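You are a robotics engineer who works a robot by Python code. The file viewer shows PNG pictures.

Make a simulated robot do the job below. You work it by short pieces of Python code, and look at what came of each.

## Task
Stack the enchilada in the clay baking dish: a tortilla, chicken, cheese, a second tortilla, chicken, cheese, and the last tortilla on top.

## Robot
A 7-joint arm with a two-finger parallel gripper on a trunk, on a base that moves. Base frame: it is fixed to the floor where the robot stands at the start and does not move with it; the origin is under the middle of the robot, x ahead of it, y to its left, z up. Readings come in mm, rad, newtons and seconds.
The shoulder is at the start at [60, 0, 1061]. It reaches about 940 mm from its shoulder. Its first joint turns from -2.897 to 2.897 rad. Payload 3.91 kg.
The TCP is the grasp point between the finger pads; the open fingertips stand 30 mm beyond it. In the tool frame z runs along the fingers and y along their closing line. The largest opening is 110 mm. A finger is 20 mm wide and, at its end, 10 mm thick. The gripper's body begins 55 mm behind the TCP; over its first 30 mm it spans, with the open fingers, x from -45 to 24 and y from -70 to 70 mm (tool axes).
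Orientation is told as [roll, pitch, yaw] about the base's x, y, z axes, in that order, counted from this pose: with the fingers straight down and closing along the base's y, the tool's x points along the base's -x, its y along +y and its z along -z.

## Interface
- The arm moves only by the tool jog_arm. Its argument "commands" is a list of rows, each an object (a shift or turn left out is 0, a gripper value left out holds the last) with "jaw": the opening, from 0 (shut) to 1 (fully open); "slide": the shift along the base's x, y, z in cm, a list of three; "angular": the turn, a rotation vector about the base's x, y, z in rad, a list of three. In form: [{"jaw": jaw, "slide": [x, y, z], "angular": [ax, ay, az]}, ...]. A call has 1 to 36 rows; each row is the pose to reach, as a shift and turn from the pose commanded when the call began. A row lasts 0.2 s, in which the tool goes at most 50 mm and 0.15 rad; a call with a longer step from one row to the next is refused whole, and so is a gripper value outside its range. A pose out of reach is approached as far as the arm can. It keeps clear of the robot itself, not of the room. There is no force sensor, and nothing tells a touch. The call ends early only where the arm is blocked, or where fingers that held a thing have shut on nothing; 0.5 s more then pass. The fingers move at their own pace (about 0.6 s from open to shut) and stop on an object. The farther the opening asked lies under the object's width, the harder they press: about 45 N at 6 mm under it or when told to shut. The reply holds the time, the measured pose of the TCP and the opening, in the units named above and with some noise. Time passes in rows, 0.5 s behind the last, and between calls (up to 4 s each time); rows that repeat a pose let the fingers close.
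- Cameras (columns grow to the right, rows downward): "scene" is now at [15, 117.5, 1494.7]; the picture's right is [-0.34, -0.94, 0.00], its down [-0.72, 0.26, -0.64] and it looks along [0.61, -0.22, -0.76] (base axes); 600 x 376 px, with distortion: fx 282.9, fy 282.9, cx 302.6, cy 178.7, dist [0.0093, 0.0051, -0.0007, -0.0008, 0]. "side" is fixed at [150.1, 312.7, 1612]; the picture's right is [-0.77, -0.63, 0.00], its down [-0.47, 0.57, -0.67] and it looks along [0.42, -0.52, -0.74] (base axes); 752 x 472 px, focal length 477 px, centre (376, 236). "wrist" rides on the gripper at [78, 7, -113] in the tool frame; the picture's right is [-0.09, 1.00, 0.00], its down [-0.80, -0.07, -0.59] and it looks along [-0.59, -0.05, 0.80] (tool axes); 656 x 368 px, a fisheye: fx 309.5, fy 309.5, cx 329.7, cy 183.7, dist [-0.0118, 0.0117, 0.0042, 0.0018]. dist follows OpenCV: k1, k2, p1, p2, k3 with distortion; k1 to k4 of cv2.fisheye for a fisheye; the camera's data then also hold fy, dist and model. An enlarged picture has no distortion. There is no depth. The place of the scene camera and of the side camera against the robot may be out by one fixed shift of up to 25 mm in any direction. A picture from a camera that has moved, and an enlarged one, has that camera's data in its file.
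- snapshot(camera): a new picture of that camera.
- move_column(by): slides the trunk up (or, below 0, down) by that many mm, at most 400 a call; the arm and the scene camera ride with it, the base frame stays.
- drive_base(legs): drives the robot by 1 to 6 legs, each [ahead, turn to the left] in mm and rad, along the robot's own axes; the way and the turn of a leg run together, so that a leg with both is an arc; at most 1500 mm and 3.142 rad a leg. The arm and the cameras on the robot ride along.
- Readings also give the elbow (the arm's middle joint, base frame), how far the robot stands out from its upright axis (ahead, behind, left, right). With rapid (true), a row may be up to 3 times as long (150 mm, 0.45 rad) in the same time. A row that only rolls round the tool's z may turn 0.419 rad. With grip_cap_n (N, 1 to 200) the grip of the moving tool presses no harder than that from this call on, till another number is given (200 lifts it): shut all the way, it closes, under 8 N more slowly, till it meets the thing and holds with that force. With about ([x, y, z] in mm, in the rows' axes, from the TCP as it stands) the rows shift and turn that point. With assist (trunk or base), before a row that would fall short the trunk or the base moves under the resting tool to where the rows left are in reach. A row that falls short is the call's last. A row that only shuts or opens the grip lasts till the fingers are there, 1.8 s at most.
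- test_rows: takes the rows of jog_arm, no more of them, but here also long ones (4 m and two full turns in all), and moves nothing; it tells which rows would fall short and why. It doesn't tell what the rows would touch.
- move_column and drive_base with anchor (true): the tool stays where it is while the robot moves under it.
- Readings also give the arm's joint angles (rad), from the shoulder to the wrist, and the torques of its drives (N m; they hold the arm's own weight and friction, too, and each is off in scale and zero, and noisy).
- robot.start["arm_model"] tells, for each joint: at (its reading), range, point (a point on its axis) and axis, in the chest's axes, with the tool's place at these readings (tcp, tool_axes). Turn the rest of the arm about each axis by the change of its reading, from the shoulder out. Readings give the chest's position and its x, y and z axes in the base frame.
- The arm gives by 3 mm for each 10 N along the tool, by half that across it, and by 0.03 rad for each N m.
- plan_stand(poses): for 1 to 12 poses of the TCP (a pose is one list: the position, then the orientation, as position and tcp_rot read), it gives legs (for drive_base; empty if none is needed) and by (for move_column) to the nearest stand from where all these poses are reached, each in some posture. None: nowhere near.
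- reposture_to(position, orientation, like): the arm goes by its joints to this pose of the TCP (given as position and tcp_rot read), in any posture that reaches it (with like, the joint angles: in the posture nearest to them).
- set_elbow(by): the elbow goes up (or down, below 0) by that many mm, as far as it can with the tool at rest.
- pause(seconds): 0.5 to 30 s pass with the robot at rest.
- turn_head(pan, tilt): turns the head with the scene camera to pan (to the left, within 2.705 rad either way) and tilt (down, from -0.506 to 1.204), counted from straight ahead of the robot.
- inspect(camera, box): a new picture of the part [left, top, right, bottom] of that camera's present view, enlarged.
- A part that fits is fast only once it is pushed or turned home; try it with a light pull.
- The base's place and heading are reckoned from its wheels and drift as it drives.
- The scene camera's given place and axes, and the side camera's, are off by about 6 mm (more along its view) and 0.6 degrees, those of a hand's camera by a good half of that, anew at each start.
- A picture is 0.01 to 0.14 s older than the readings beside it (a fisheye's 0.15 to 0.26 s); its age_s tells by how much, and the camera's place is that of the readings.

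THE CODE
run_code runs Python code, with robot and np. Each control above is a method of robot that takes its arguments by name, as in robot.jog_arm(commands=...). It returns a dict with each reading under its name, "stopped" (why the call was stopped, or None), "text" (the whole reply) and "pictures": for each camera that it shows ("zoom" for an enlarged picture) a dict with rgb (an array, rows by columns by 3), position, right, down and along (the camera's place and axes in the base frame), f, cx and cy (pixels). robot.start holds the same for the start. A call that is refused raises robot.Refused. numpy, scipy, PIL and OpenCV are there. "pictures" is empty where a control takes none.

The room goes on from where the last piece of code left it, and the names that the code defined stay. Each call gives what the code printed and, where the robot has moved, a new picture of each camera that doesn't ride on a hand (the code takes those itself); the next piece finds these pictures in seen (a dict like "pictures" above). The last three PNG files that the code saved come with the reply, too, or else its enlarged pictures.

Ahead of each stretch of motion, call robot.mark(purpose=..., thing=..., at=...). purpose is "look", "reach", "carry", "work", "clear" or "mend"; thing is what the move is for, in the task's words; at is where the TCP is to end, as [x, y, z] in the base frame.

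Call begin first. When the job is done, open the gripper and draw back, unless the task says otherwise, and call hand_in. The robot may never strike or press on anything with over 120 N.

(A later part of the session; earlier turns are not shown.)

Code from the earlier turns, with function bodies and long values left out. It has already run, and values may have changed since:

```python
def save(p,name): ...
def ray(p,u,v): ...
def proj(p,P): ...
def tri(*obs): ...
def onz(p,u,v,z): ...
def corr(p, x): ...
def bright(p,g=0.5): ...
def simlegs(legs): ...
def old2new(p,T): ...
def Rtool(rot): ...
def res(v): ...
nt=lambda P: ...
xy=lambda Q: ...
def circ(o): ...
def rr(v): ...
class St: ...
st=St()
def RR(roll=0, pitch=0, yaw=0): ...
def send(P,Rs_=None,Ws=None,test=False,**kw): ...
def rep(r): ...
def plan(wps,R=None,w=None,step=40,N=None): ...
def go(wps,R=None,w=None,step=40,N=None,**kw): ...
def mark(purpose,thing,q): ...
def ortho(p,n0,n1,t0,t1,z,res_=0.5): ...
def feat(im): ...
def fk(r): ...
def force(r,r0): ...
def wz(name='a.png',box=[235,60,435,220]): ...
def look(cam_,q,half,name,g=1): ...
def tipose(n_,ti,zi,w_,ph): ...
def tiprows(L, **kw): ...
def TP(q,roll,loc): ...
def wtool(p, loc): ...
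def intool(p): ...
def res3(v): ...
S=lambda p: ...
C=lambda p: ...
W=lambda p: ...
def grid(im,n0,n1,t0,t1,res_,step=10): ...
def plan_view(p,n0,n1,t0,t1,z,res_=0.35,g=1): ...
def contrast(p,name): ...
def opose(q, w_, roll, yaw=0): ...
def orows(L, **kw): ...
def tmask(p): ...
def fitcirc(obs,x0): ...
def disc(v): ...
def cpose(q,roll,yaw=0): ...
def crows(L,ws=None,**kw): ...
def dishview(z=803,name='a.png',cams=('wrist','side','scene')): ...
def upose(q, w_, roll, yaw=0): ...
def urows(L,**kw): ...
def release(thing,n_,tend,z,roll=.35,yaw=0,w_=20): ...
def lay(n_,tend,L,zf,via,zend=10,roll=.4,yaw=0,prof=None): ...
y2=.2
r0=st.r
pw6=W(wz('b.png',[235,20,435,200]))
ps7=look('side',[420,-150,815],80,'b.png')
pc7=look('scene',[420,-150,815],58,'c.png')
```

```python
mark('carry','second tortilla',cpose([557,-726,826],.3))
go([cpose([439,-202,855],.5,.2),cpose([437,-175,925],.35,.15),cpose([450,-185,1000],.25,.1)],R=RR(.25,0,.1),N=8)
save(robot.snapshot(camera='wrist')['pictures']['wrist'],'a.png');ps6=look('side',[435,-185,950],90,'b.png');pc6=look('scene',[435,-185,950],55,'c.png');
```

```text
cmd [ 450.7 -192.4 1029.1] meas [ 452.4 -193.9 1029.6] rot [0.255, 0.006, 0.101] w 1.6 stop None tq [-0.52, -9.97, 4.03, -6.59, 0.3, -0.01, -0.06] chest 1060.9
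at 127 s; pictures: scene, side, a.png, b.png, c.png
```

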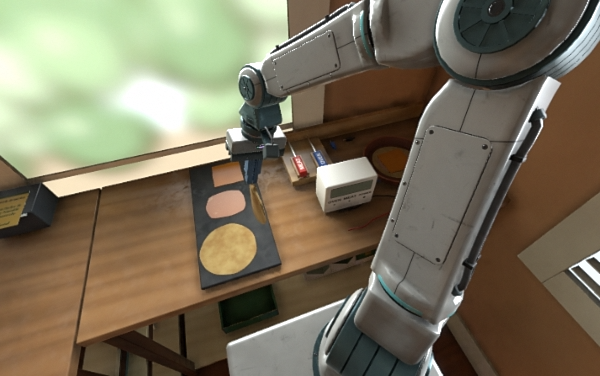

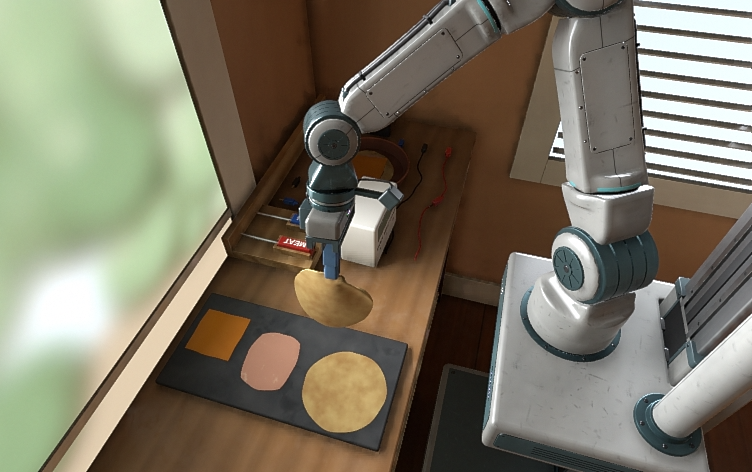

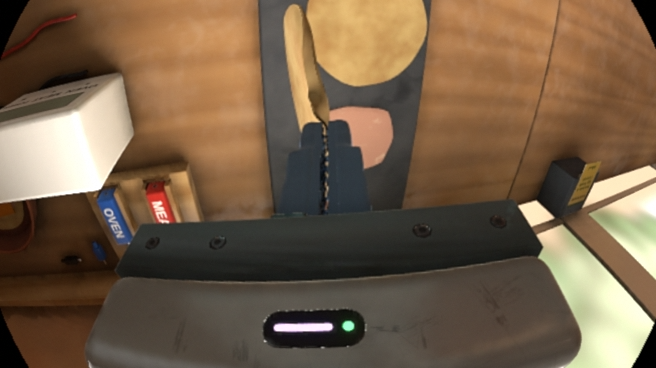

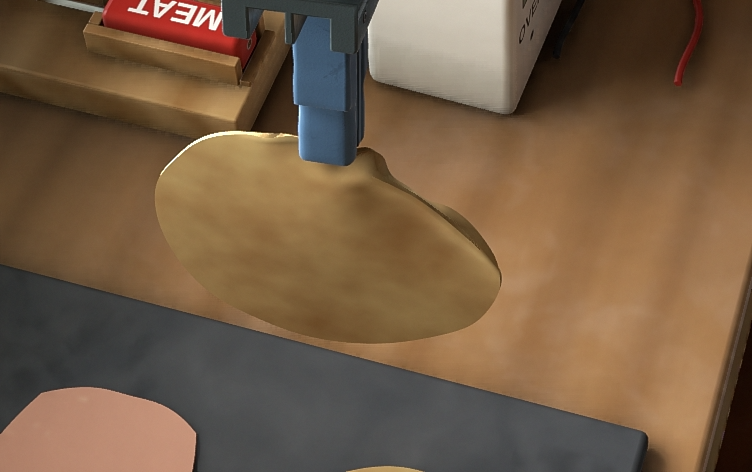

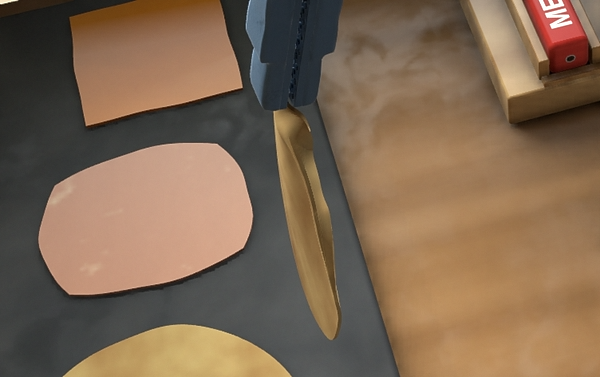

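```python
tprof=[(1.22,1.0),(1.08,.98),(.99,.92),(.89,.77),(.77,.61),(.64,.45),(.5,.29),(.36,.16),(.23,.06)]
lay(557,-723,133,810,[[490,-290,1072],[540,-470,1078],[556,-570,1030]],zend=14,roll=.35,prof=tprof)
dv=dishview(812);look('scene',[540,-670,830],50,'c.png',.6);save(bright(dv['wrist'],.6),'b.png')
```

```text
cmd [ 557.  -731.9  852.7] meas [ 556.9 -734.1  852.2] rot [0.31, -0.003, 0.002] w 1.6 stop None tq [0.19, -28.03, 4.91, -4.84, 0.3, 0.18, 0.02] chest 1060.5
at 136 s; pictures: scene, side, a.png, c.png, b.png
```

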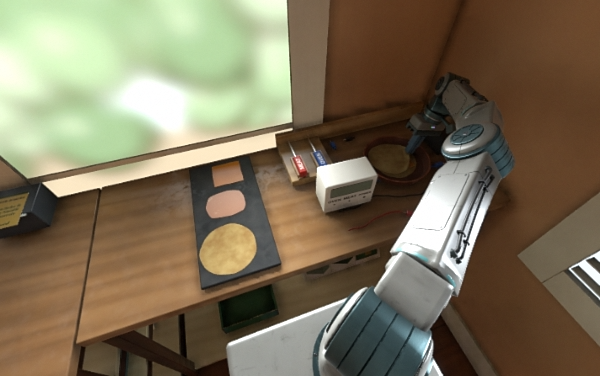

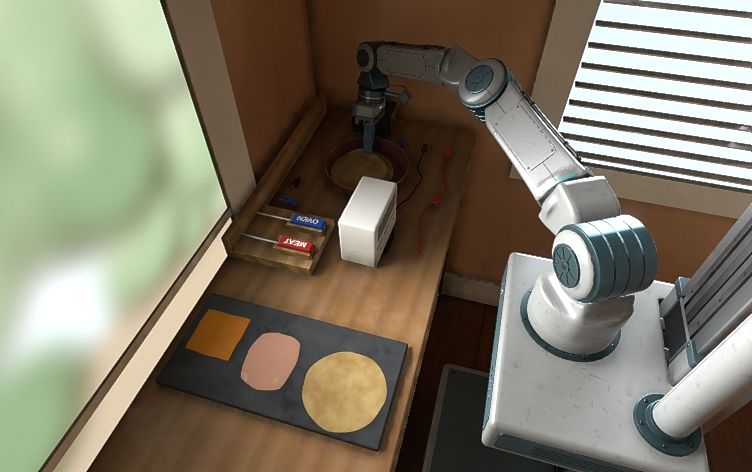

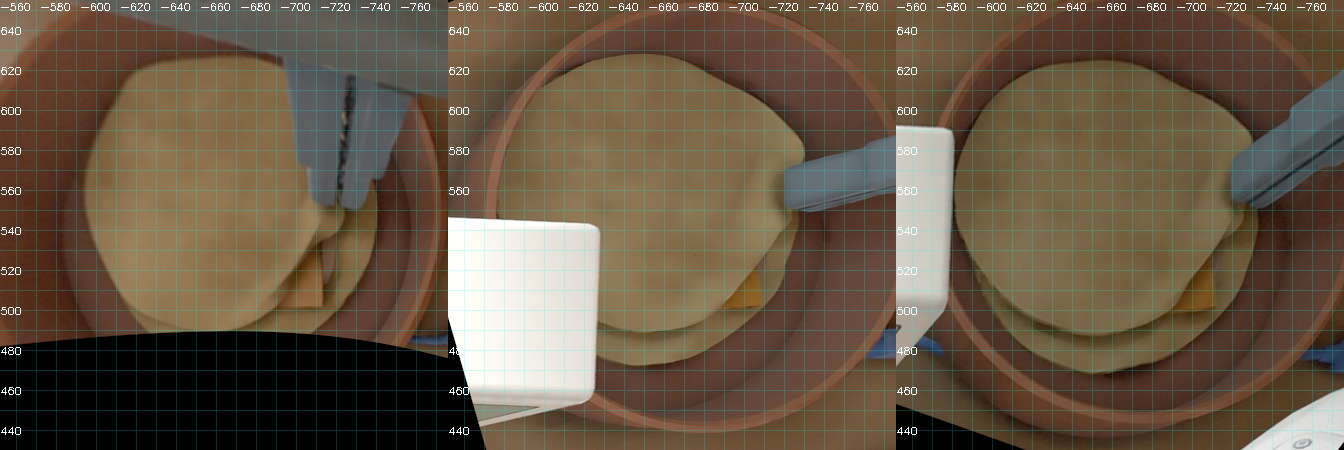

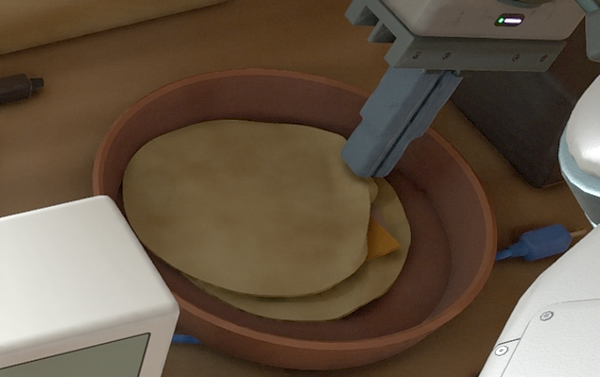

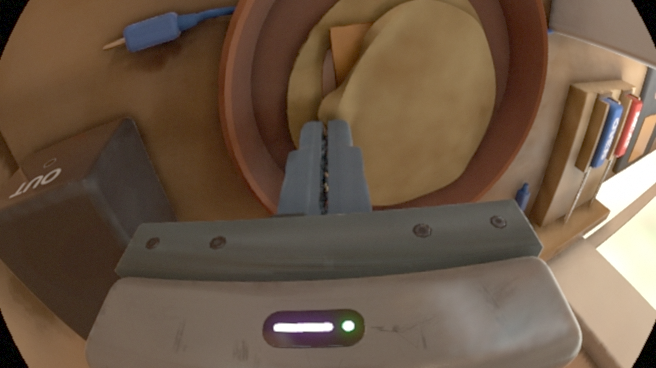

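```python
mark('mend','second tortilla',cpose([539,-732,824],.3))
L=133
up=[([557,-723+dd*L,810+h*L],.33) for h,dd in [(.28,.1),(.5,.3),(.72,.55),(.92,.8)]]+[([549,-598,954],.35),([539,-600,956],.35)]
dn=[([539,-732+dd*L,810+h*L],.35) for h,dd in tprof[2:]]
dn[-1]=(dn[-1][0],.3);dn.append(([539,-732,824],.26))
crows(up+dn)
dv=dishview(812);look('scene',[540,-670,830],50,'c.png',.6);save(bright(dv['wrist'],.6),'b.png')
```

```text
cmd [ 539.  -739.7  853. ] meas [ 538.9 -741.1  852.9] rot [0.262, -0.001, 0.006] w 1.6 stop None tq [0.59, -26.65, 5.04, -5.35, 0.17, 0.23, -0.02] chest 1061.3
at 139 s; pictures: scene, side, a.png, c.png, b.png
```

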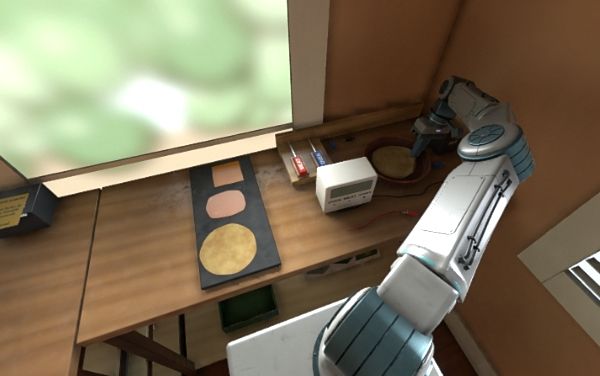

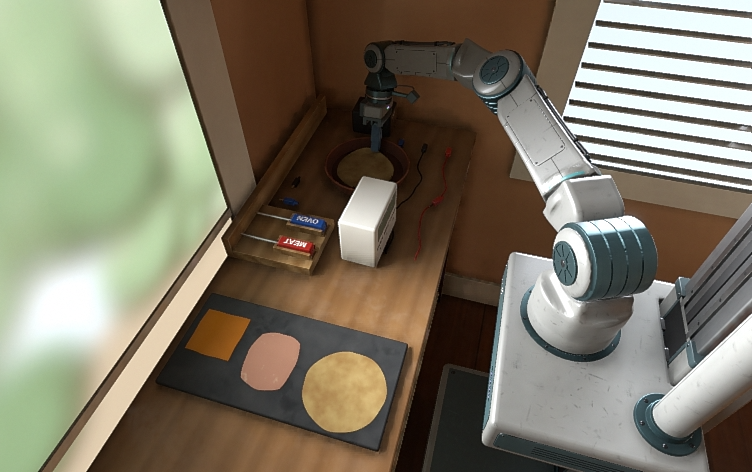

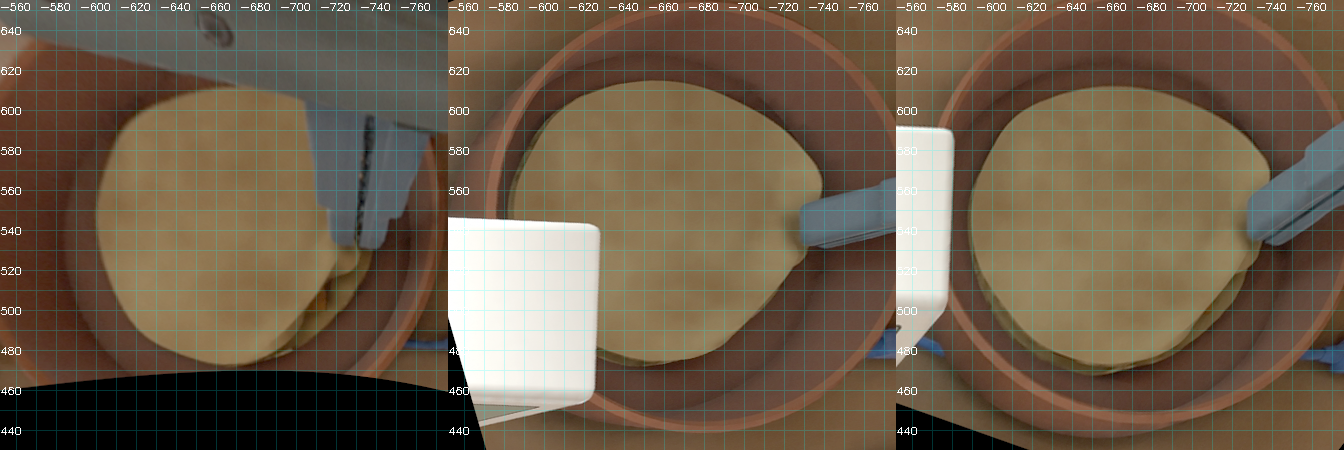

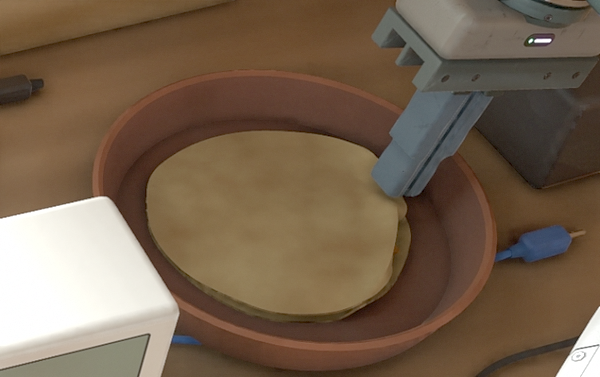

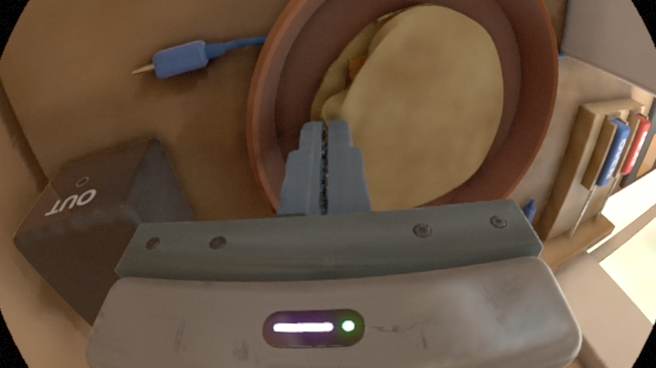

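```python
def release_t(thing,n_,tend,z,roll=.26):
    mark('clear',thing,cpose([n_+6,tend+40,z+78],.1))
    crows([([n_,tend,z],roll),([n_,tend-2,z],roll),([n_,tend-5,z+4],roll-.04),([n_,tend-8,z+16],roll-.08),([n_+1,tend+2,z+44],.14),([n_+6,tend+40,z+78],.1)],[18]*6)
try:release_t('second tortilla',539,-732,824)
except robot.Refused as ex:
    print(ex)
    def release_t(thing,n_,tend,z,roll=.26):
        mark('clear',thing,cpose([n_+6,tend+34,z+74],.1))
        crows([([n_,tend,z],roll),([n_,tend-2,z],roll),([n_,tend-5,z+4],roll-.04),([n_,tend-8,z+16],roll-.08),([n_+1,tend+2,z+44],.14),([n_+6,tend+34,z+74],.1)],[18]*6)
    release_t('second tortilla',539,-732,824)
print(nt(st.r['elbow']),st.r['joint angles'])
dv=dishview(812);look('scene',[540,-670,830],50,'c.png',.6)
ps9=look('side',[530,-125,815],140,'b.png');pc9=look('scene',[530,-125,815],115,'b.png')
save({'rgb':np.hstack([plan_view(p,325,735,-220,-10,813,.45,.8) for p in (ps9,pc9)])},'b.png')
```

```text
row 6 steps farther than a row can; nothing moved
cmd [ 545.  -701.   927.9] meas [ 546.6 -702.7  929.9] rot [0.097, 0.004, -0.001] w 18.4 stop None tq [-0.8, -25.1, 5.77, -5.42, 0.1, 0.11, -0.01] chest 1060.4
[ 231.  -586.9 1216.2] [1.147, 1.079, 0.86, 1.126, -0.686, 1.286, -0.363]
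at 141 s; pictures: scene, side, a.png, c.png, b.png
```

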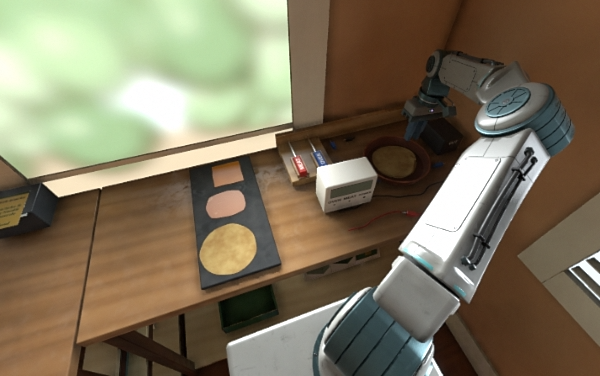

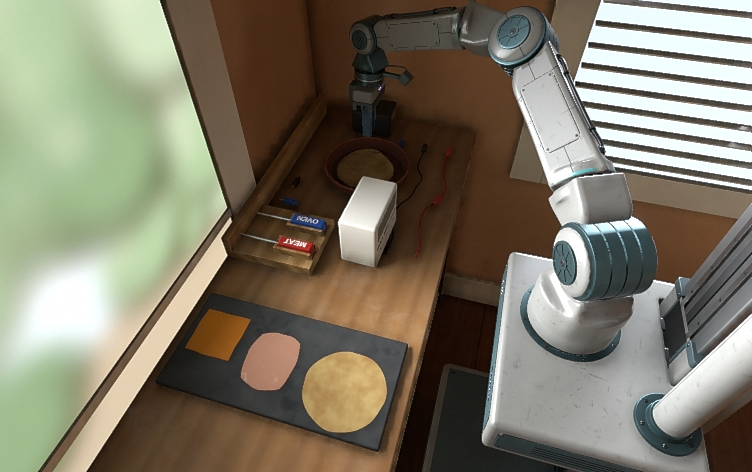

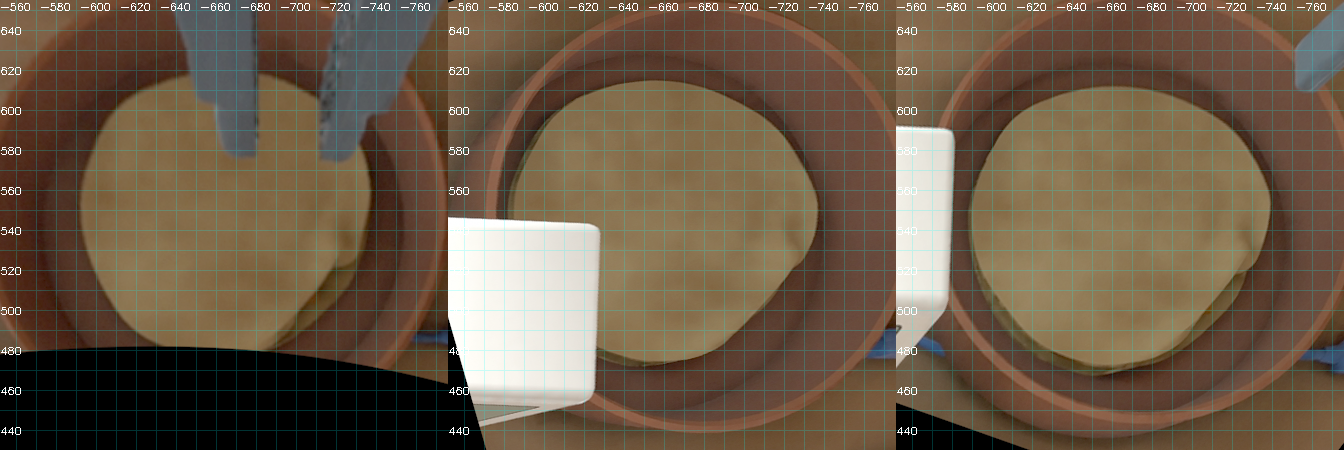

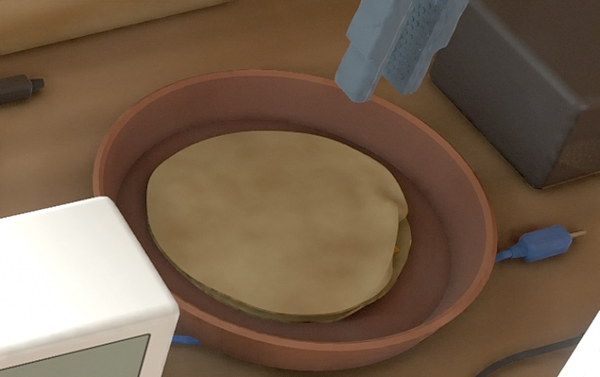

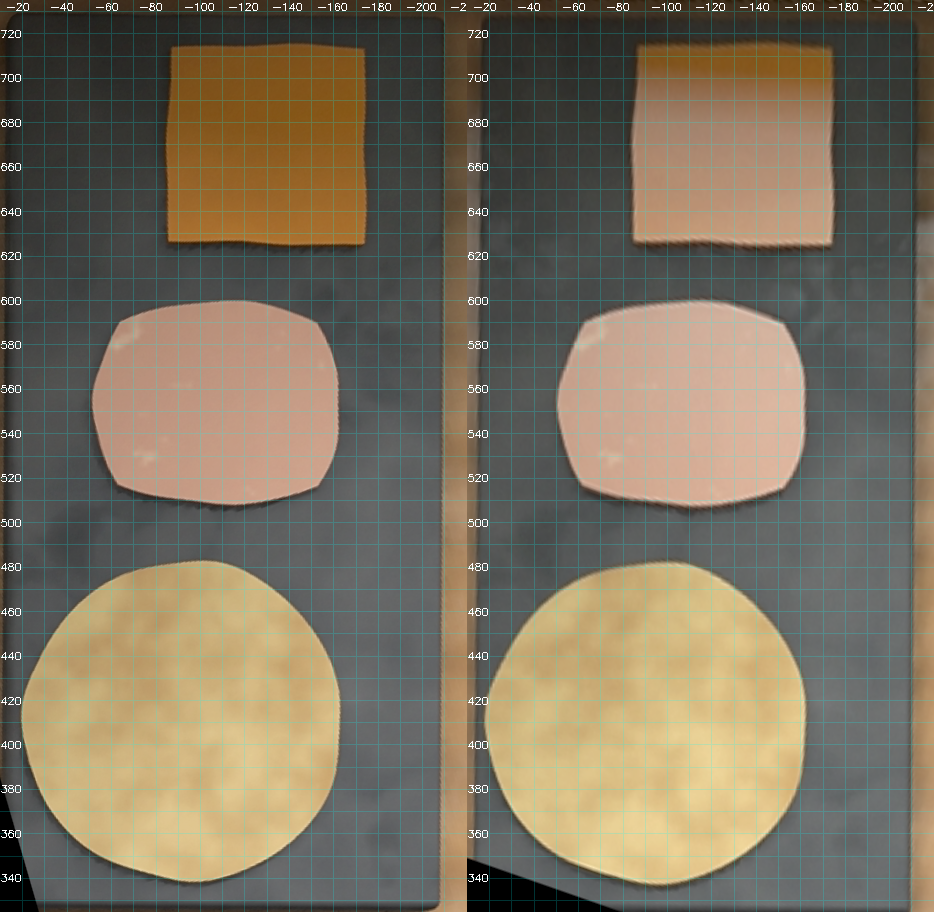

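```python
def slide_pick(thing,n_,trim,via,zp,zc):
    global r0
    t0=trim+11.5
    mark('reach',thing,upose([n_,-211.5,813],3,.62))
    wps=via+[upose([n_,t0,824],15,.02)]
    P,Rs_,Ws=plan(wps,RR(.02),15,step=42);P=list(P);Ws=[15]*len(P)
    k=int(np.ceil((t0-2+199)/14))
    L_=[([n_,t0,815],.02),([n_,t0,zp+.3],.02),([n_,t0-2,zp],.02)]+[([n_,tt,zp],.02) for tt in np.linspace(t0-2,-199,k+1)[1:]]+[([n_,-207,zp+.3],.15),([n_,-209.5,(zp+zc)/2],.29),([n_,-210,zc],.42)]
    for q,ro in L_:P.append(upose(q,15,ro));Rs_.append(RR(ro));Ws.append(15)
    send(P,Rs_,Ws)
def pinch(n_):
    urows([([n_,-211,812],15,.48,0,0),([n_,-211.5,812],12,.56,0,0),([n_,-211.5,812.3],9,.62,0,0),([n_,-211.5,812.6],6,.62,0,0),([n_,-211.5,813],3,.62,0,0)])
    if st.r['gripper_width']>4.5:send([st.p],None,[0])
slide_pick('chicken',552.5,-162.5,[[568,-545,975],[570,-360,975],[556,-200,905]],810.8,811.8)
pw7=W(wz('a.png',[235,20,435,210]));pc7=look('scene',[552,-170,815],45,'c.png');
```

```text
cmd [ 552.5 -229.1  836.1] meas [ 553.4 -230.9  837.6] rot [0.427, -0.001, -0.001] w 15.7 stop None tq [0.0, -17.8, 6.11, -2.79, 0.09, 0.06, -0.05] chest 1060.3
at 147 s; pictures: scene, side, a.png, c.png
```

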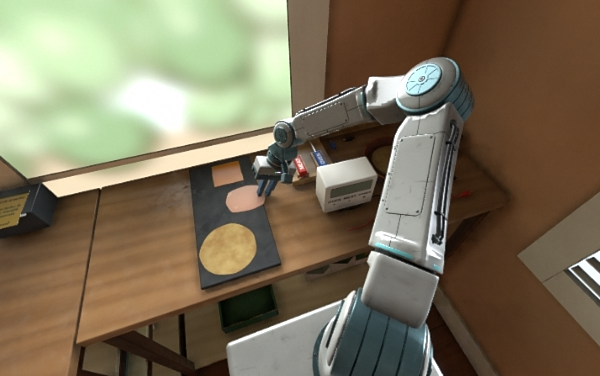

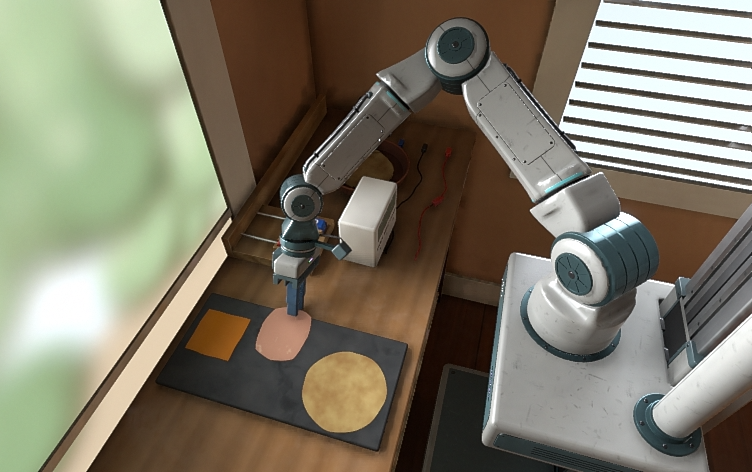

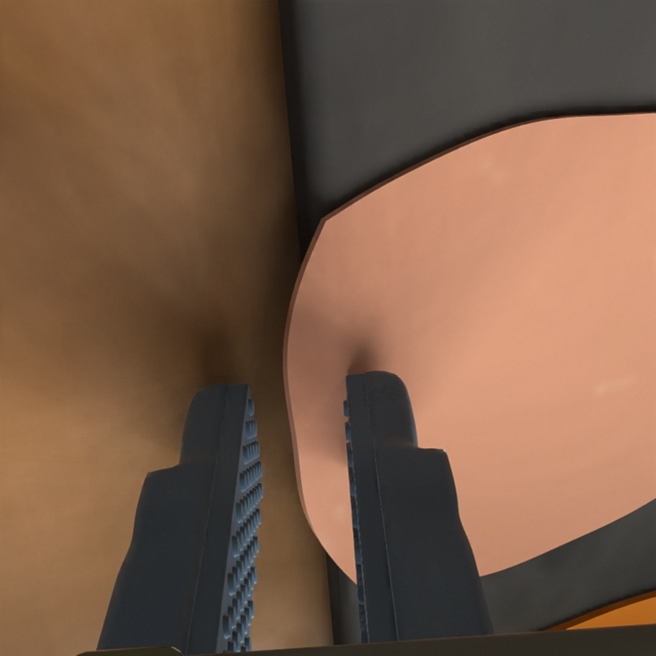

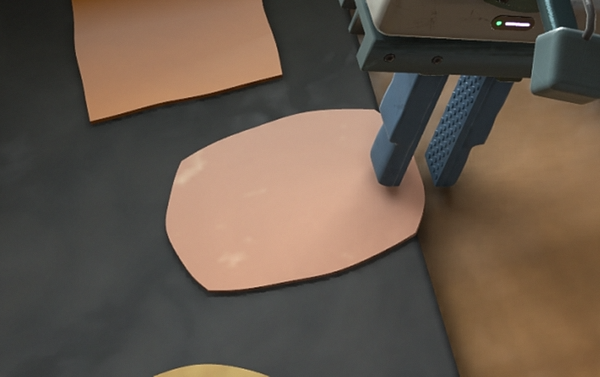

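```python
pinch(552.5)
pc7=look('scene',[552,-170,815],45,'c.png');save({'rgb':plan_view(pc7,490,620,-240,-90,813,.3)},'b.png')
if 1<st.r['gripper_width']<4.5:
    mark('carry','chicken',cpose([543,-710,828],.35))
    go([cpose([552,-200,850],.5),cpose([554,-182,900],.4),cpose([560,-205,950],.4)],R=RR(.4,0,0),N=6)
    look('side',[555,-170,880],90,'c.png')
    if st.r['gripper_width']>1:
        cprof=[(1.22,1.07),(1.04,1.02),(.95,.9),(.86,.76),(.75,.62),(.62,.46),(.48,.31),(.34,.18),(.21,.07)]
        lay(543,-710,99,817,[[590,-330,985],[590,-500,988],[555,-585,962]],zend=11,prof=cprof)
        dv=dishview(816)
```

```text
cmd [ 552.5 -230.2  836.5] meas [ 551.7 -232.5  837.6] rot [0.62, -0.005, -0.002] w 1.7 stop None tq [-0.86, -18.06, 8.5, -1.12, 0.58, -0.04, -0.03] chest 1060.2
cmd [ 560.  -216.7  977.6] meas [ 561.3 -216.7  976.7] rot [0.407, 0.004, -0.003] w 1.7 stop None tq [0.27, -17.44, 7.41, -4.91, 0.39, -0.03, -0.06] chest 1060.5
cmd [ 543.  -720.3  856.2] meas [ 544.  -720.5  857. ] rot [0.354, -0.004, 0.001] w 1.7 stop None tq [0.39, -27.06, 5.88, -3.69, 0.28, 0.18, 0.01] chest 1060.8
at 157 s; pictures: scene, side, b.png, c.png, a.png
```

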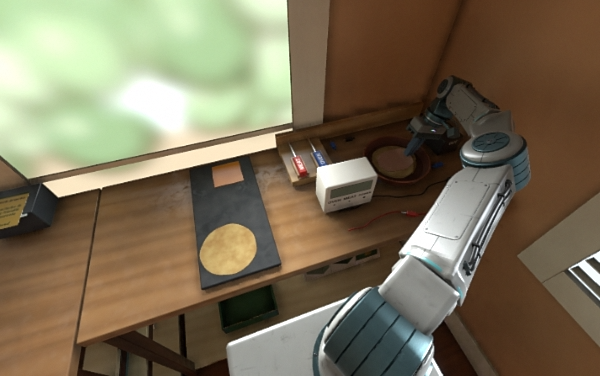

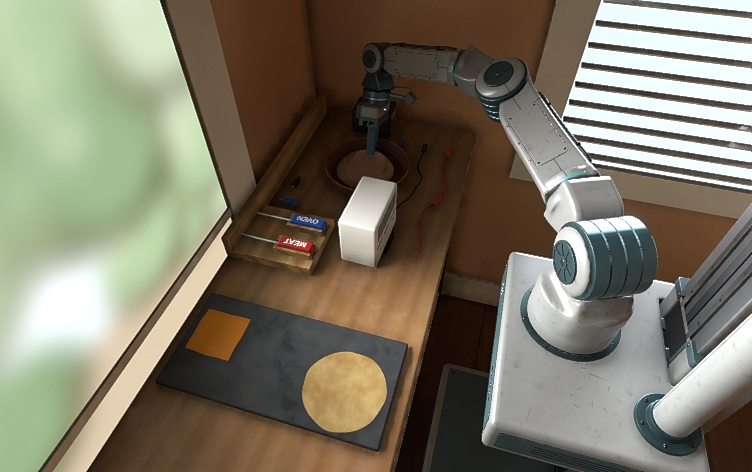

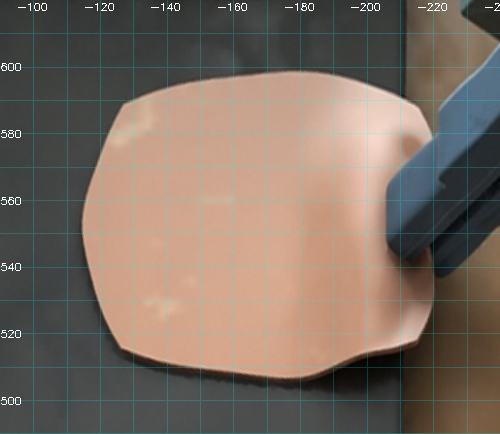

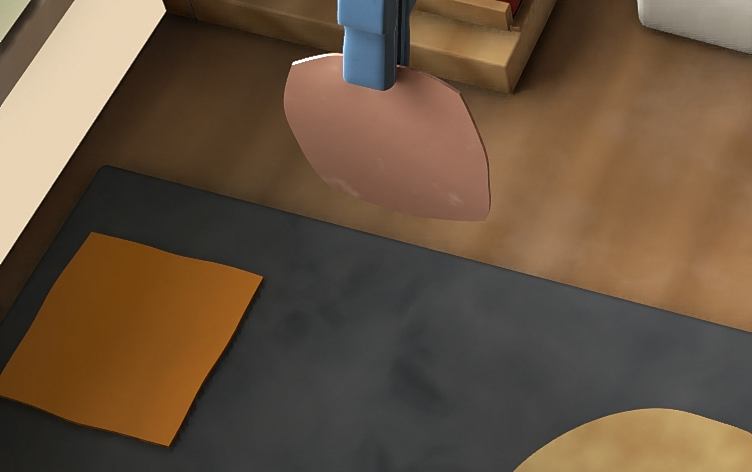

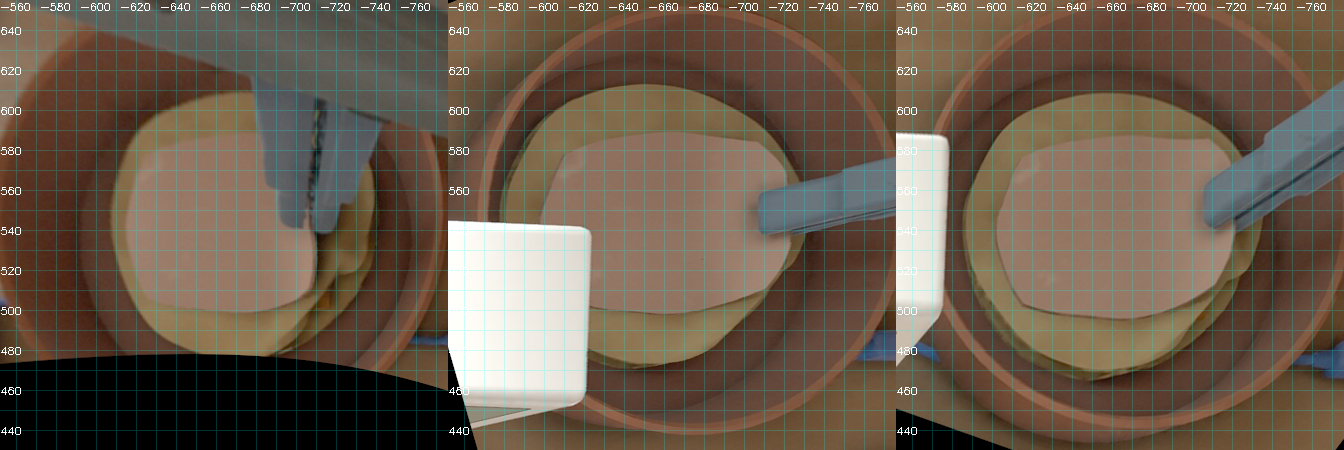

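```python
release('chicken',543,-710,828,w_=18)
dv=dishview(816,'b.png')
slide_pick('cheese',670,-174.5,[[580,-540,975],[625,-370,975],[664,-210,900]],809.8,811.3)
pw7=W(wz('a.png',[235,20,435,210]));pc7=look('scene',[670,-180,815],40,'c.png');print(nt(st.r['elbow']),st.r['joint angles'])
```

```text
cmd [ 547.  -690.5  933.7] meas [ 546.8 -690.9  934.9] rot [0.147, -0.002, -0.001] w 18.0 stop None tq [-0.77, -25.03, 7.24, -4.88, 0.25, 0.19, -0.05] chest 1060.1
cmd [ 670.  -229.1  835.6] meas [ 669.8 -229.6  837.7] rot [0.43, 0.002, 0.001] w 15.2 stop None tq [0.87, -21.5, 5.56, -3.65, -0.63, 0.11, -0.01] chest 1061.3
[ 381.7 -473.8 1149.5] [0.63, 1.288, 1.075, 1.386, -0.735, 0.956, 0.389]
at 165 s; pictures: scene, side, b.png, a.png, c.png
```

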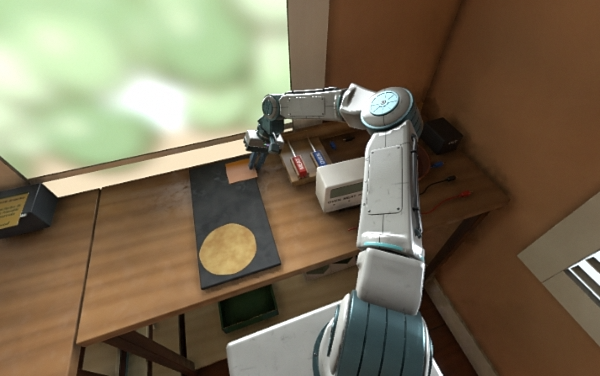

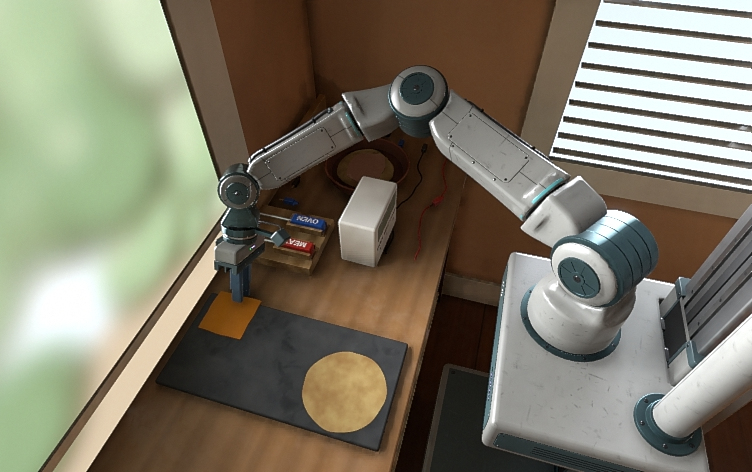

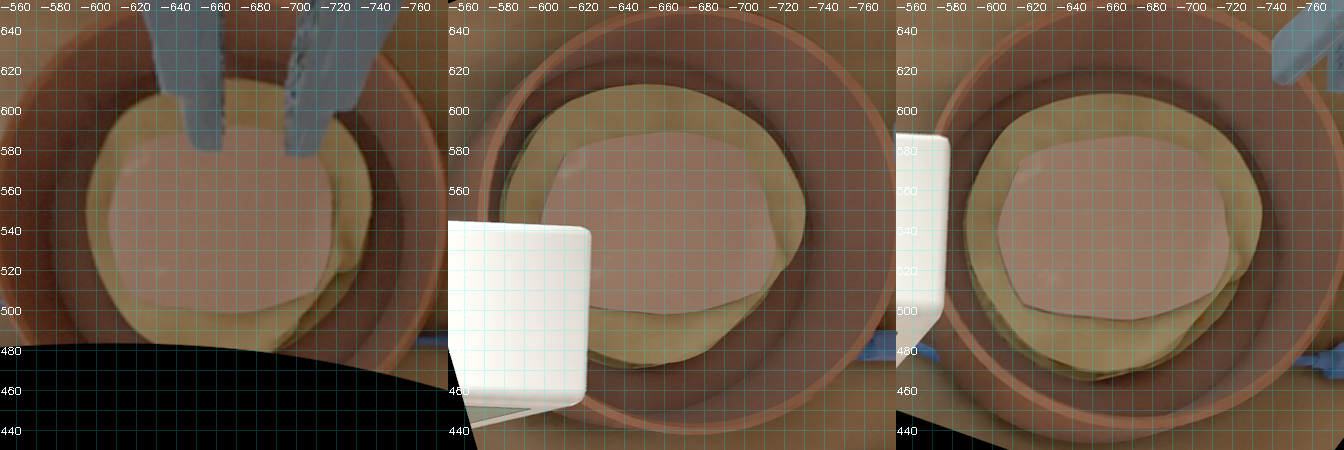

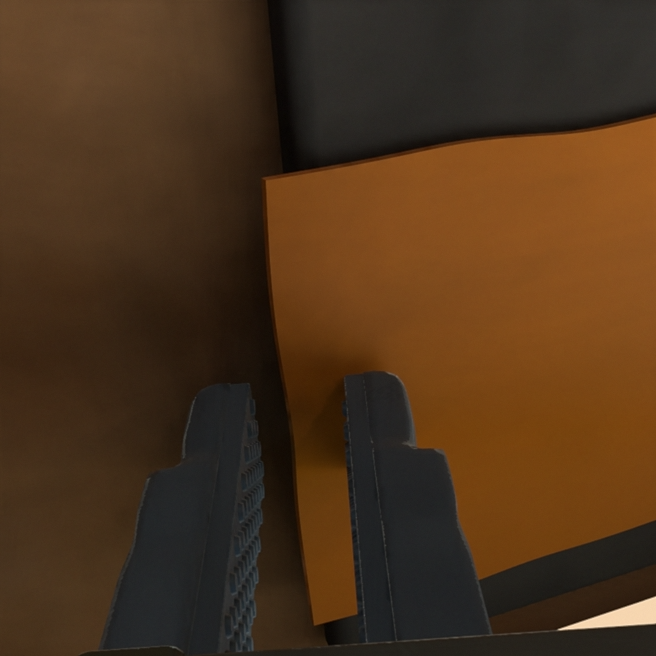

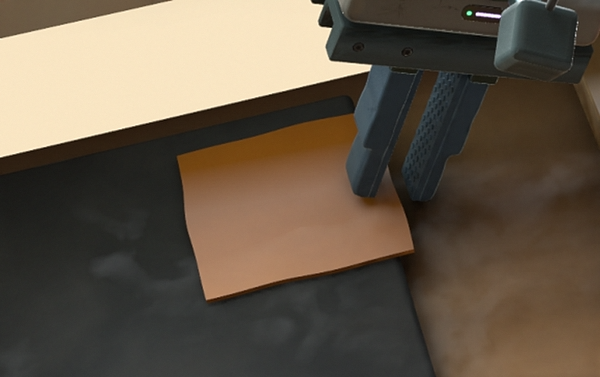

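```python
pinch(670);print(nt(st.r['elbow']))
pc7=look('scene',[670,-180,815],40,'c.png');save({'rgb':plan_view(pc7,605,735,-240,-110,813,.3)},'b.png')
if 1<st.r['gripper_width']<4.5:
    mark('carry','cheese',cpose([543,-696,831],.35))
    go([cpose([668,-200,845],.5),cpose([662,-190,890],.45),cpose([650,-215,935],.4)],R=RR(.4,0,0),N=6)
    look('side',[640,-170,860],90,'c.png')
    if st.r['gripper_width']>1:
        lay(544,-696,78,819,[[625,-320,958],[595,-490,962],[558,-578,942]],zend=12)
        dv=dishview(819);print(nt(st.r['elbow']))
```

```text
cmd [ 670.  -230.2  836.5] meas [ 671.2 -233.1  839.4] rot [0.625, 0.002, 0.003] w 1.8 stop None tq [-0.49, -21.59, 6.68, -2.11, -0.03, 0.0, 0.04] chest 1061.7
[ 373.8 -501.2 1110.7]
cmd [ 650.  -226.7  962.6] meas [ 650.7 -227.8  963.3] rot [0.406, 0.001, -0.001] w 1.7 stop None tq [-0.55, -20.8, 8.26, -4.57, 0.47, -0.04, -0.06] chest 1060.0
cmd [ 544.  -706.3  859.2] meas [ 544.3 -707.1  857.4] rot [0.354, 0.004, 0.002] w 1.8 stop None tq [0.13, -27.0, 6.47, -3.33, 0.25, 0.17, 0.02] chest 1061.7
[ 238.2 -618.6 1113.7]
at 174 s; pictures: scene, side, b.png, c.png, a.png
```

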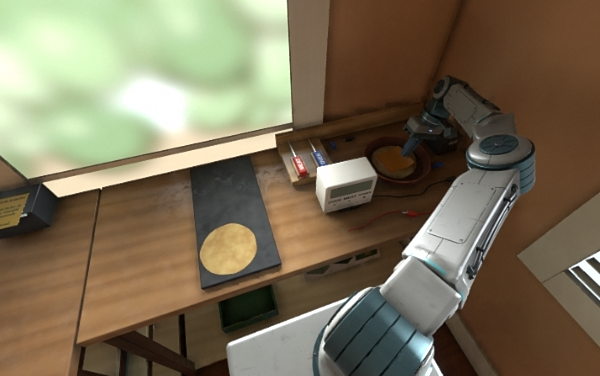

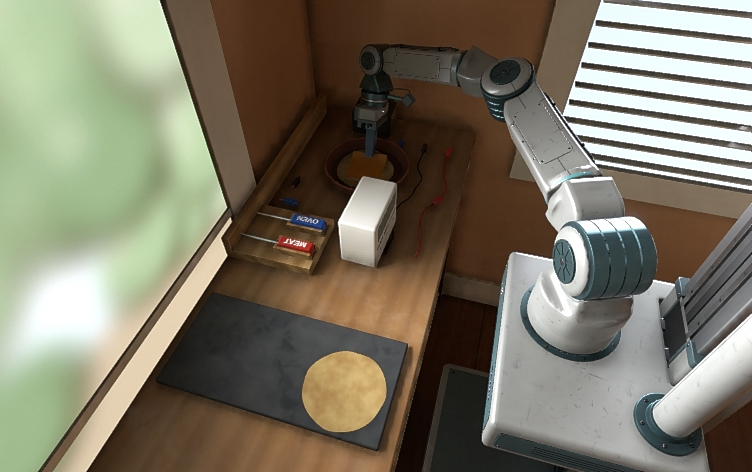

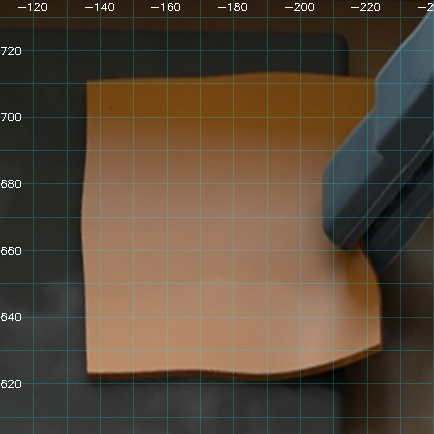

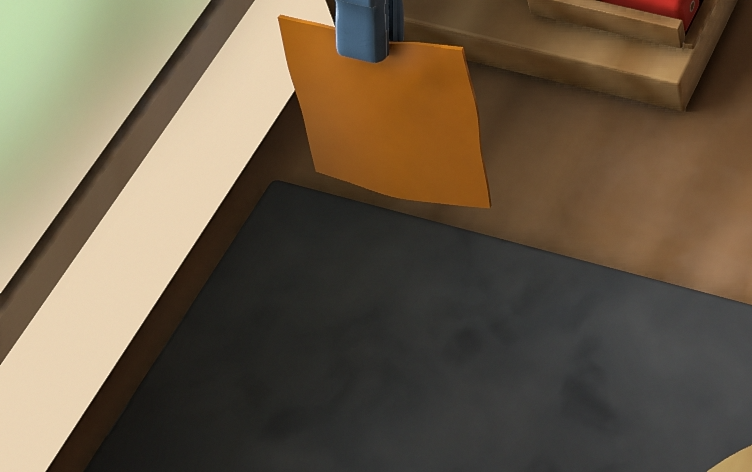

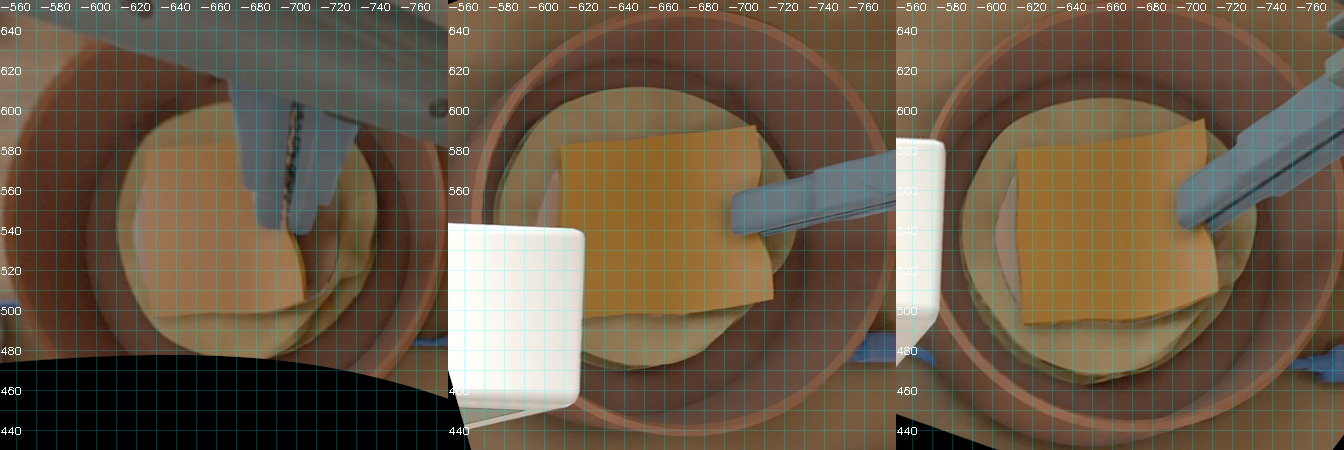

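```python
release('cheese',544,-696,831,w_=18)
dv=dishview(817);print(nt(st.r['elbow']))
ps9=look('side',[410,-115,815],85,'b.png');pc9=look('scene',[410,-115,815],62,'b.png')
save({'rgb':np.hstack([plan_view(p,325,495,-225,-10,812,.3) for p in (ps9,pc9)])},'b.png')
```

```text
cmd [ 548.  -676.5  936.7] meas [ 547.3 -677.8  935.4] rot [0.149, -0.002, 0.0] w 18.1 stop None tq [0.55, -24.32, 7.68, -4.02, 0.25, 0.23, -0.02] chest 1061.4
[ 214.2 -603.1 1195. ]
at 175 s; pictures: scene, side, a.png, b.png
```

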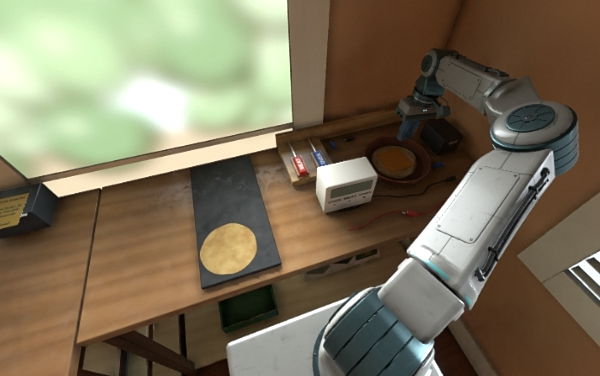

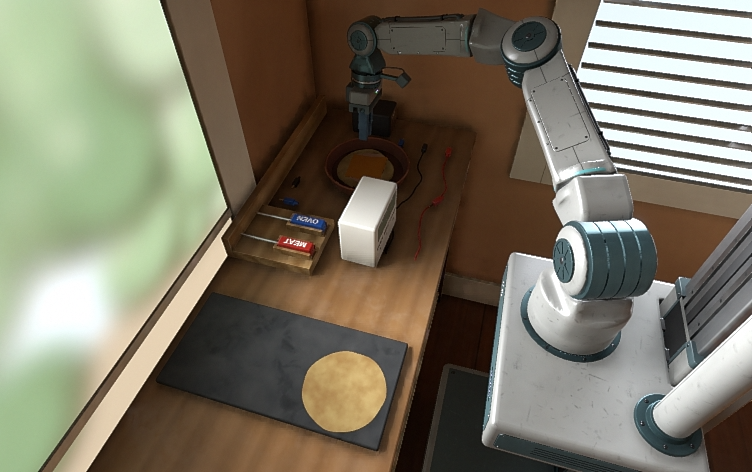

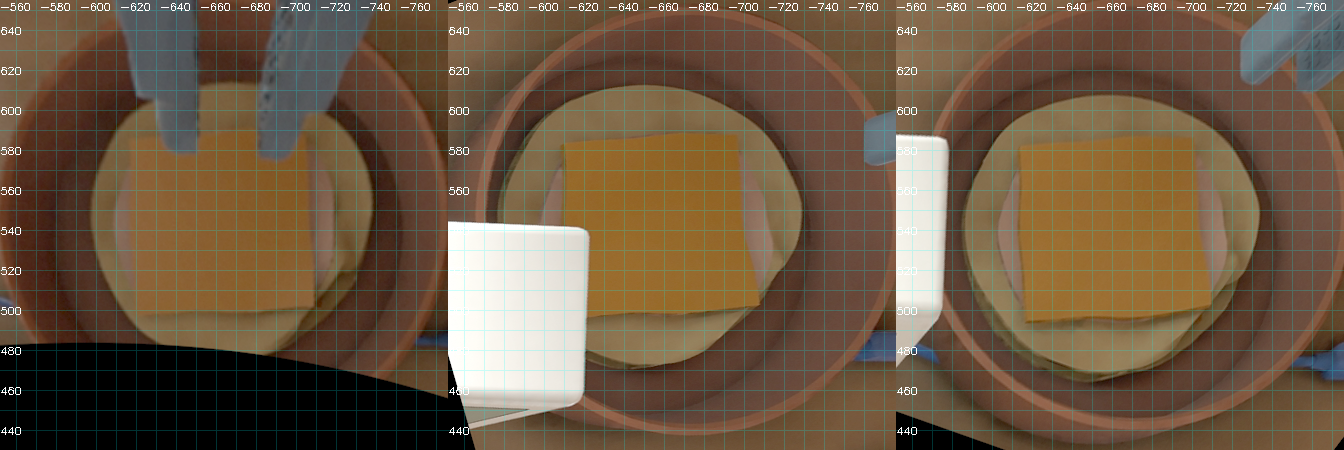

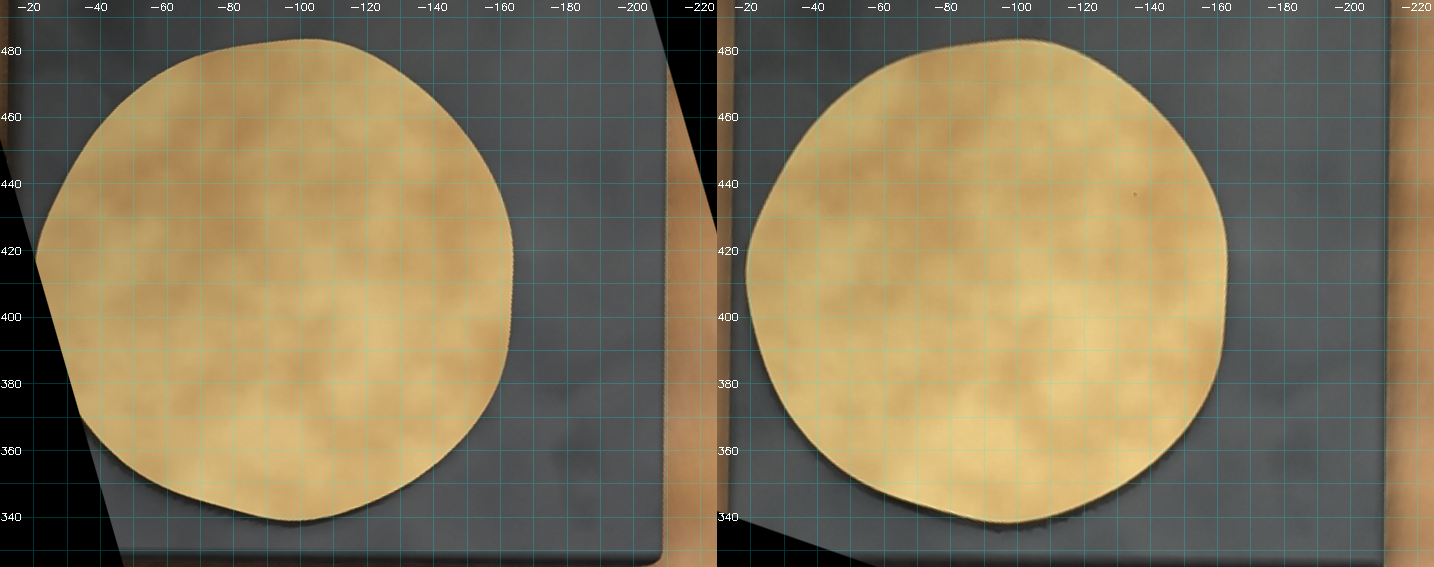

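```python
slide_pick('last tortilla',409.5,-163.5,[[540,-560,990],[490,-370,995],[425,-200,910]],810.3,811.2)
pw7=W(wz('a.png',[235,20,435,210]));pc7=look('scene',[410,-160,815],55,'c.png');print(nt(st.r['elbow']),st.r['joint angles'])
```

```text
cmd [ 409.5 -229.1  835.5] meas [ 409.5 -231.6  837.7] rot [0.422, 0.002, 0.002] w 14.9 stop None tq [-1.34, -13.64, 5.61, -1.11, 0.18, -0.38, 0.01] chest 1060.7
[ 270.1 -532.2 1258.7] [0.991, 0.967, 1.056, 2.353, -1.004, 0.457, 0.805]
at 182 s; pictures: scene, side, a.png, c.png
```

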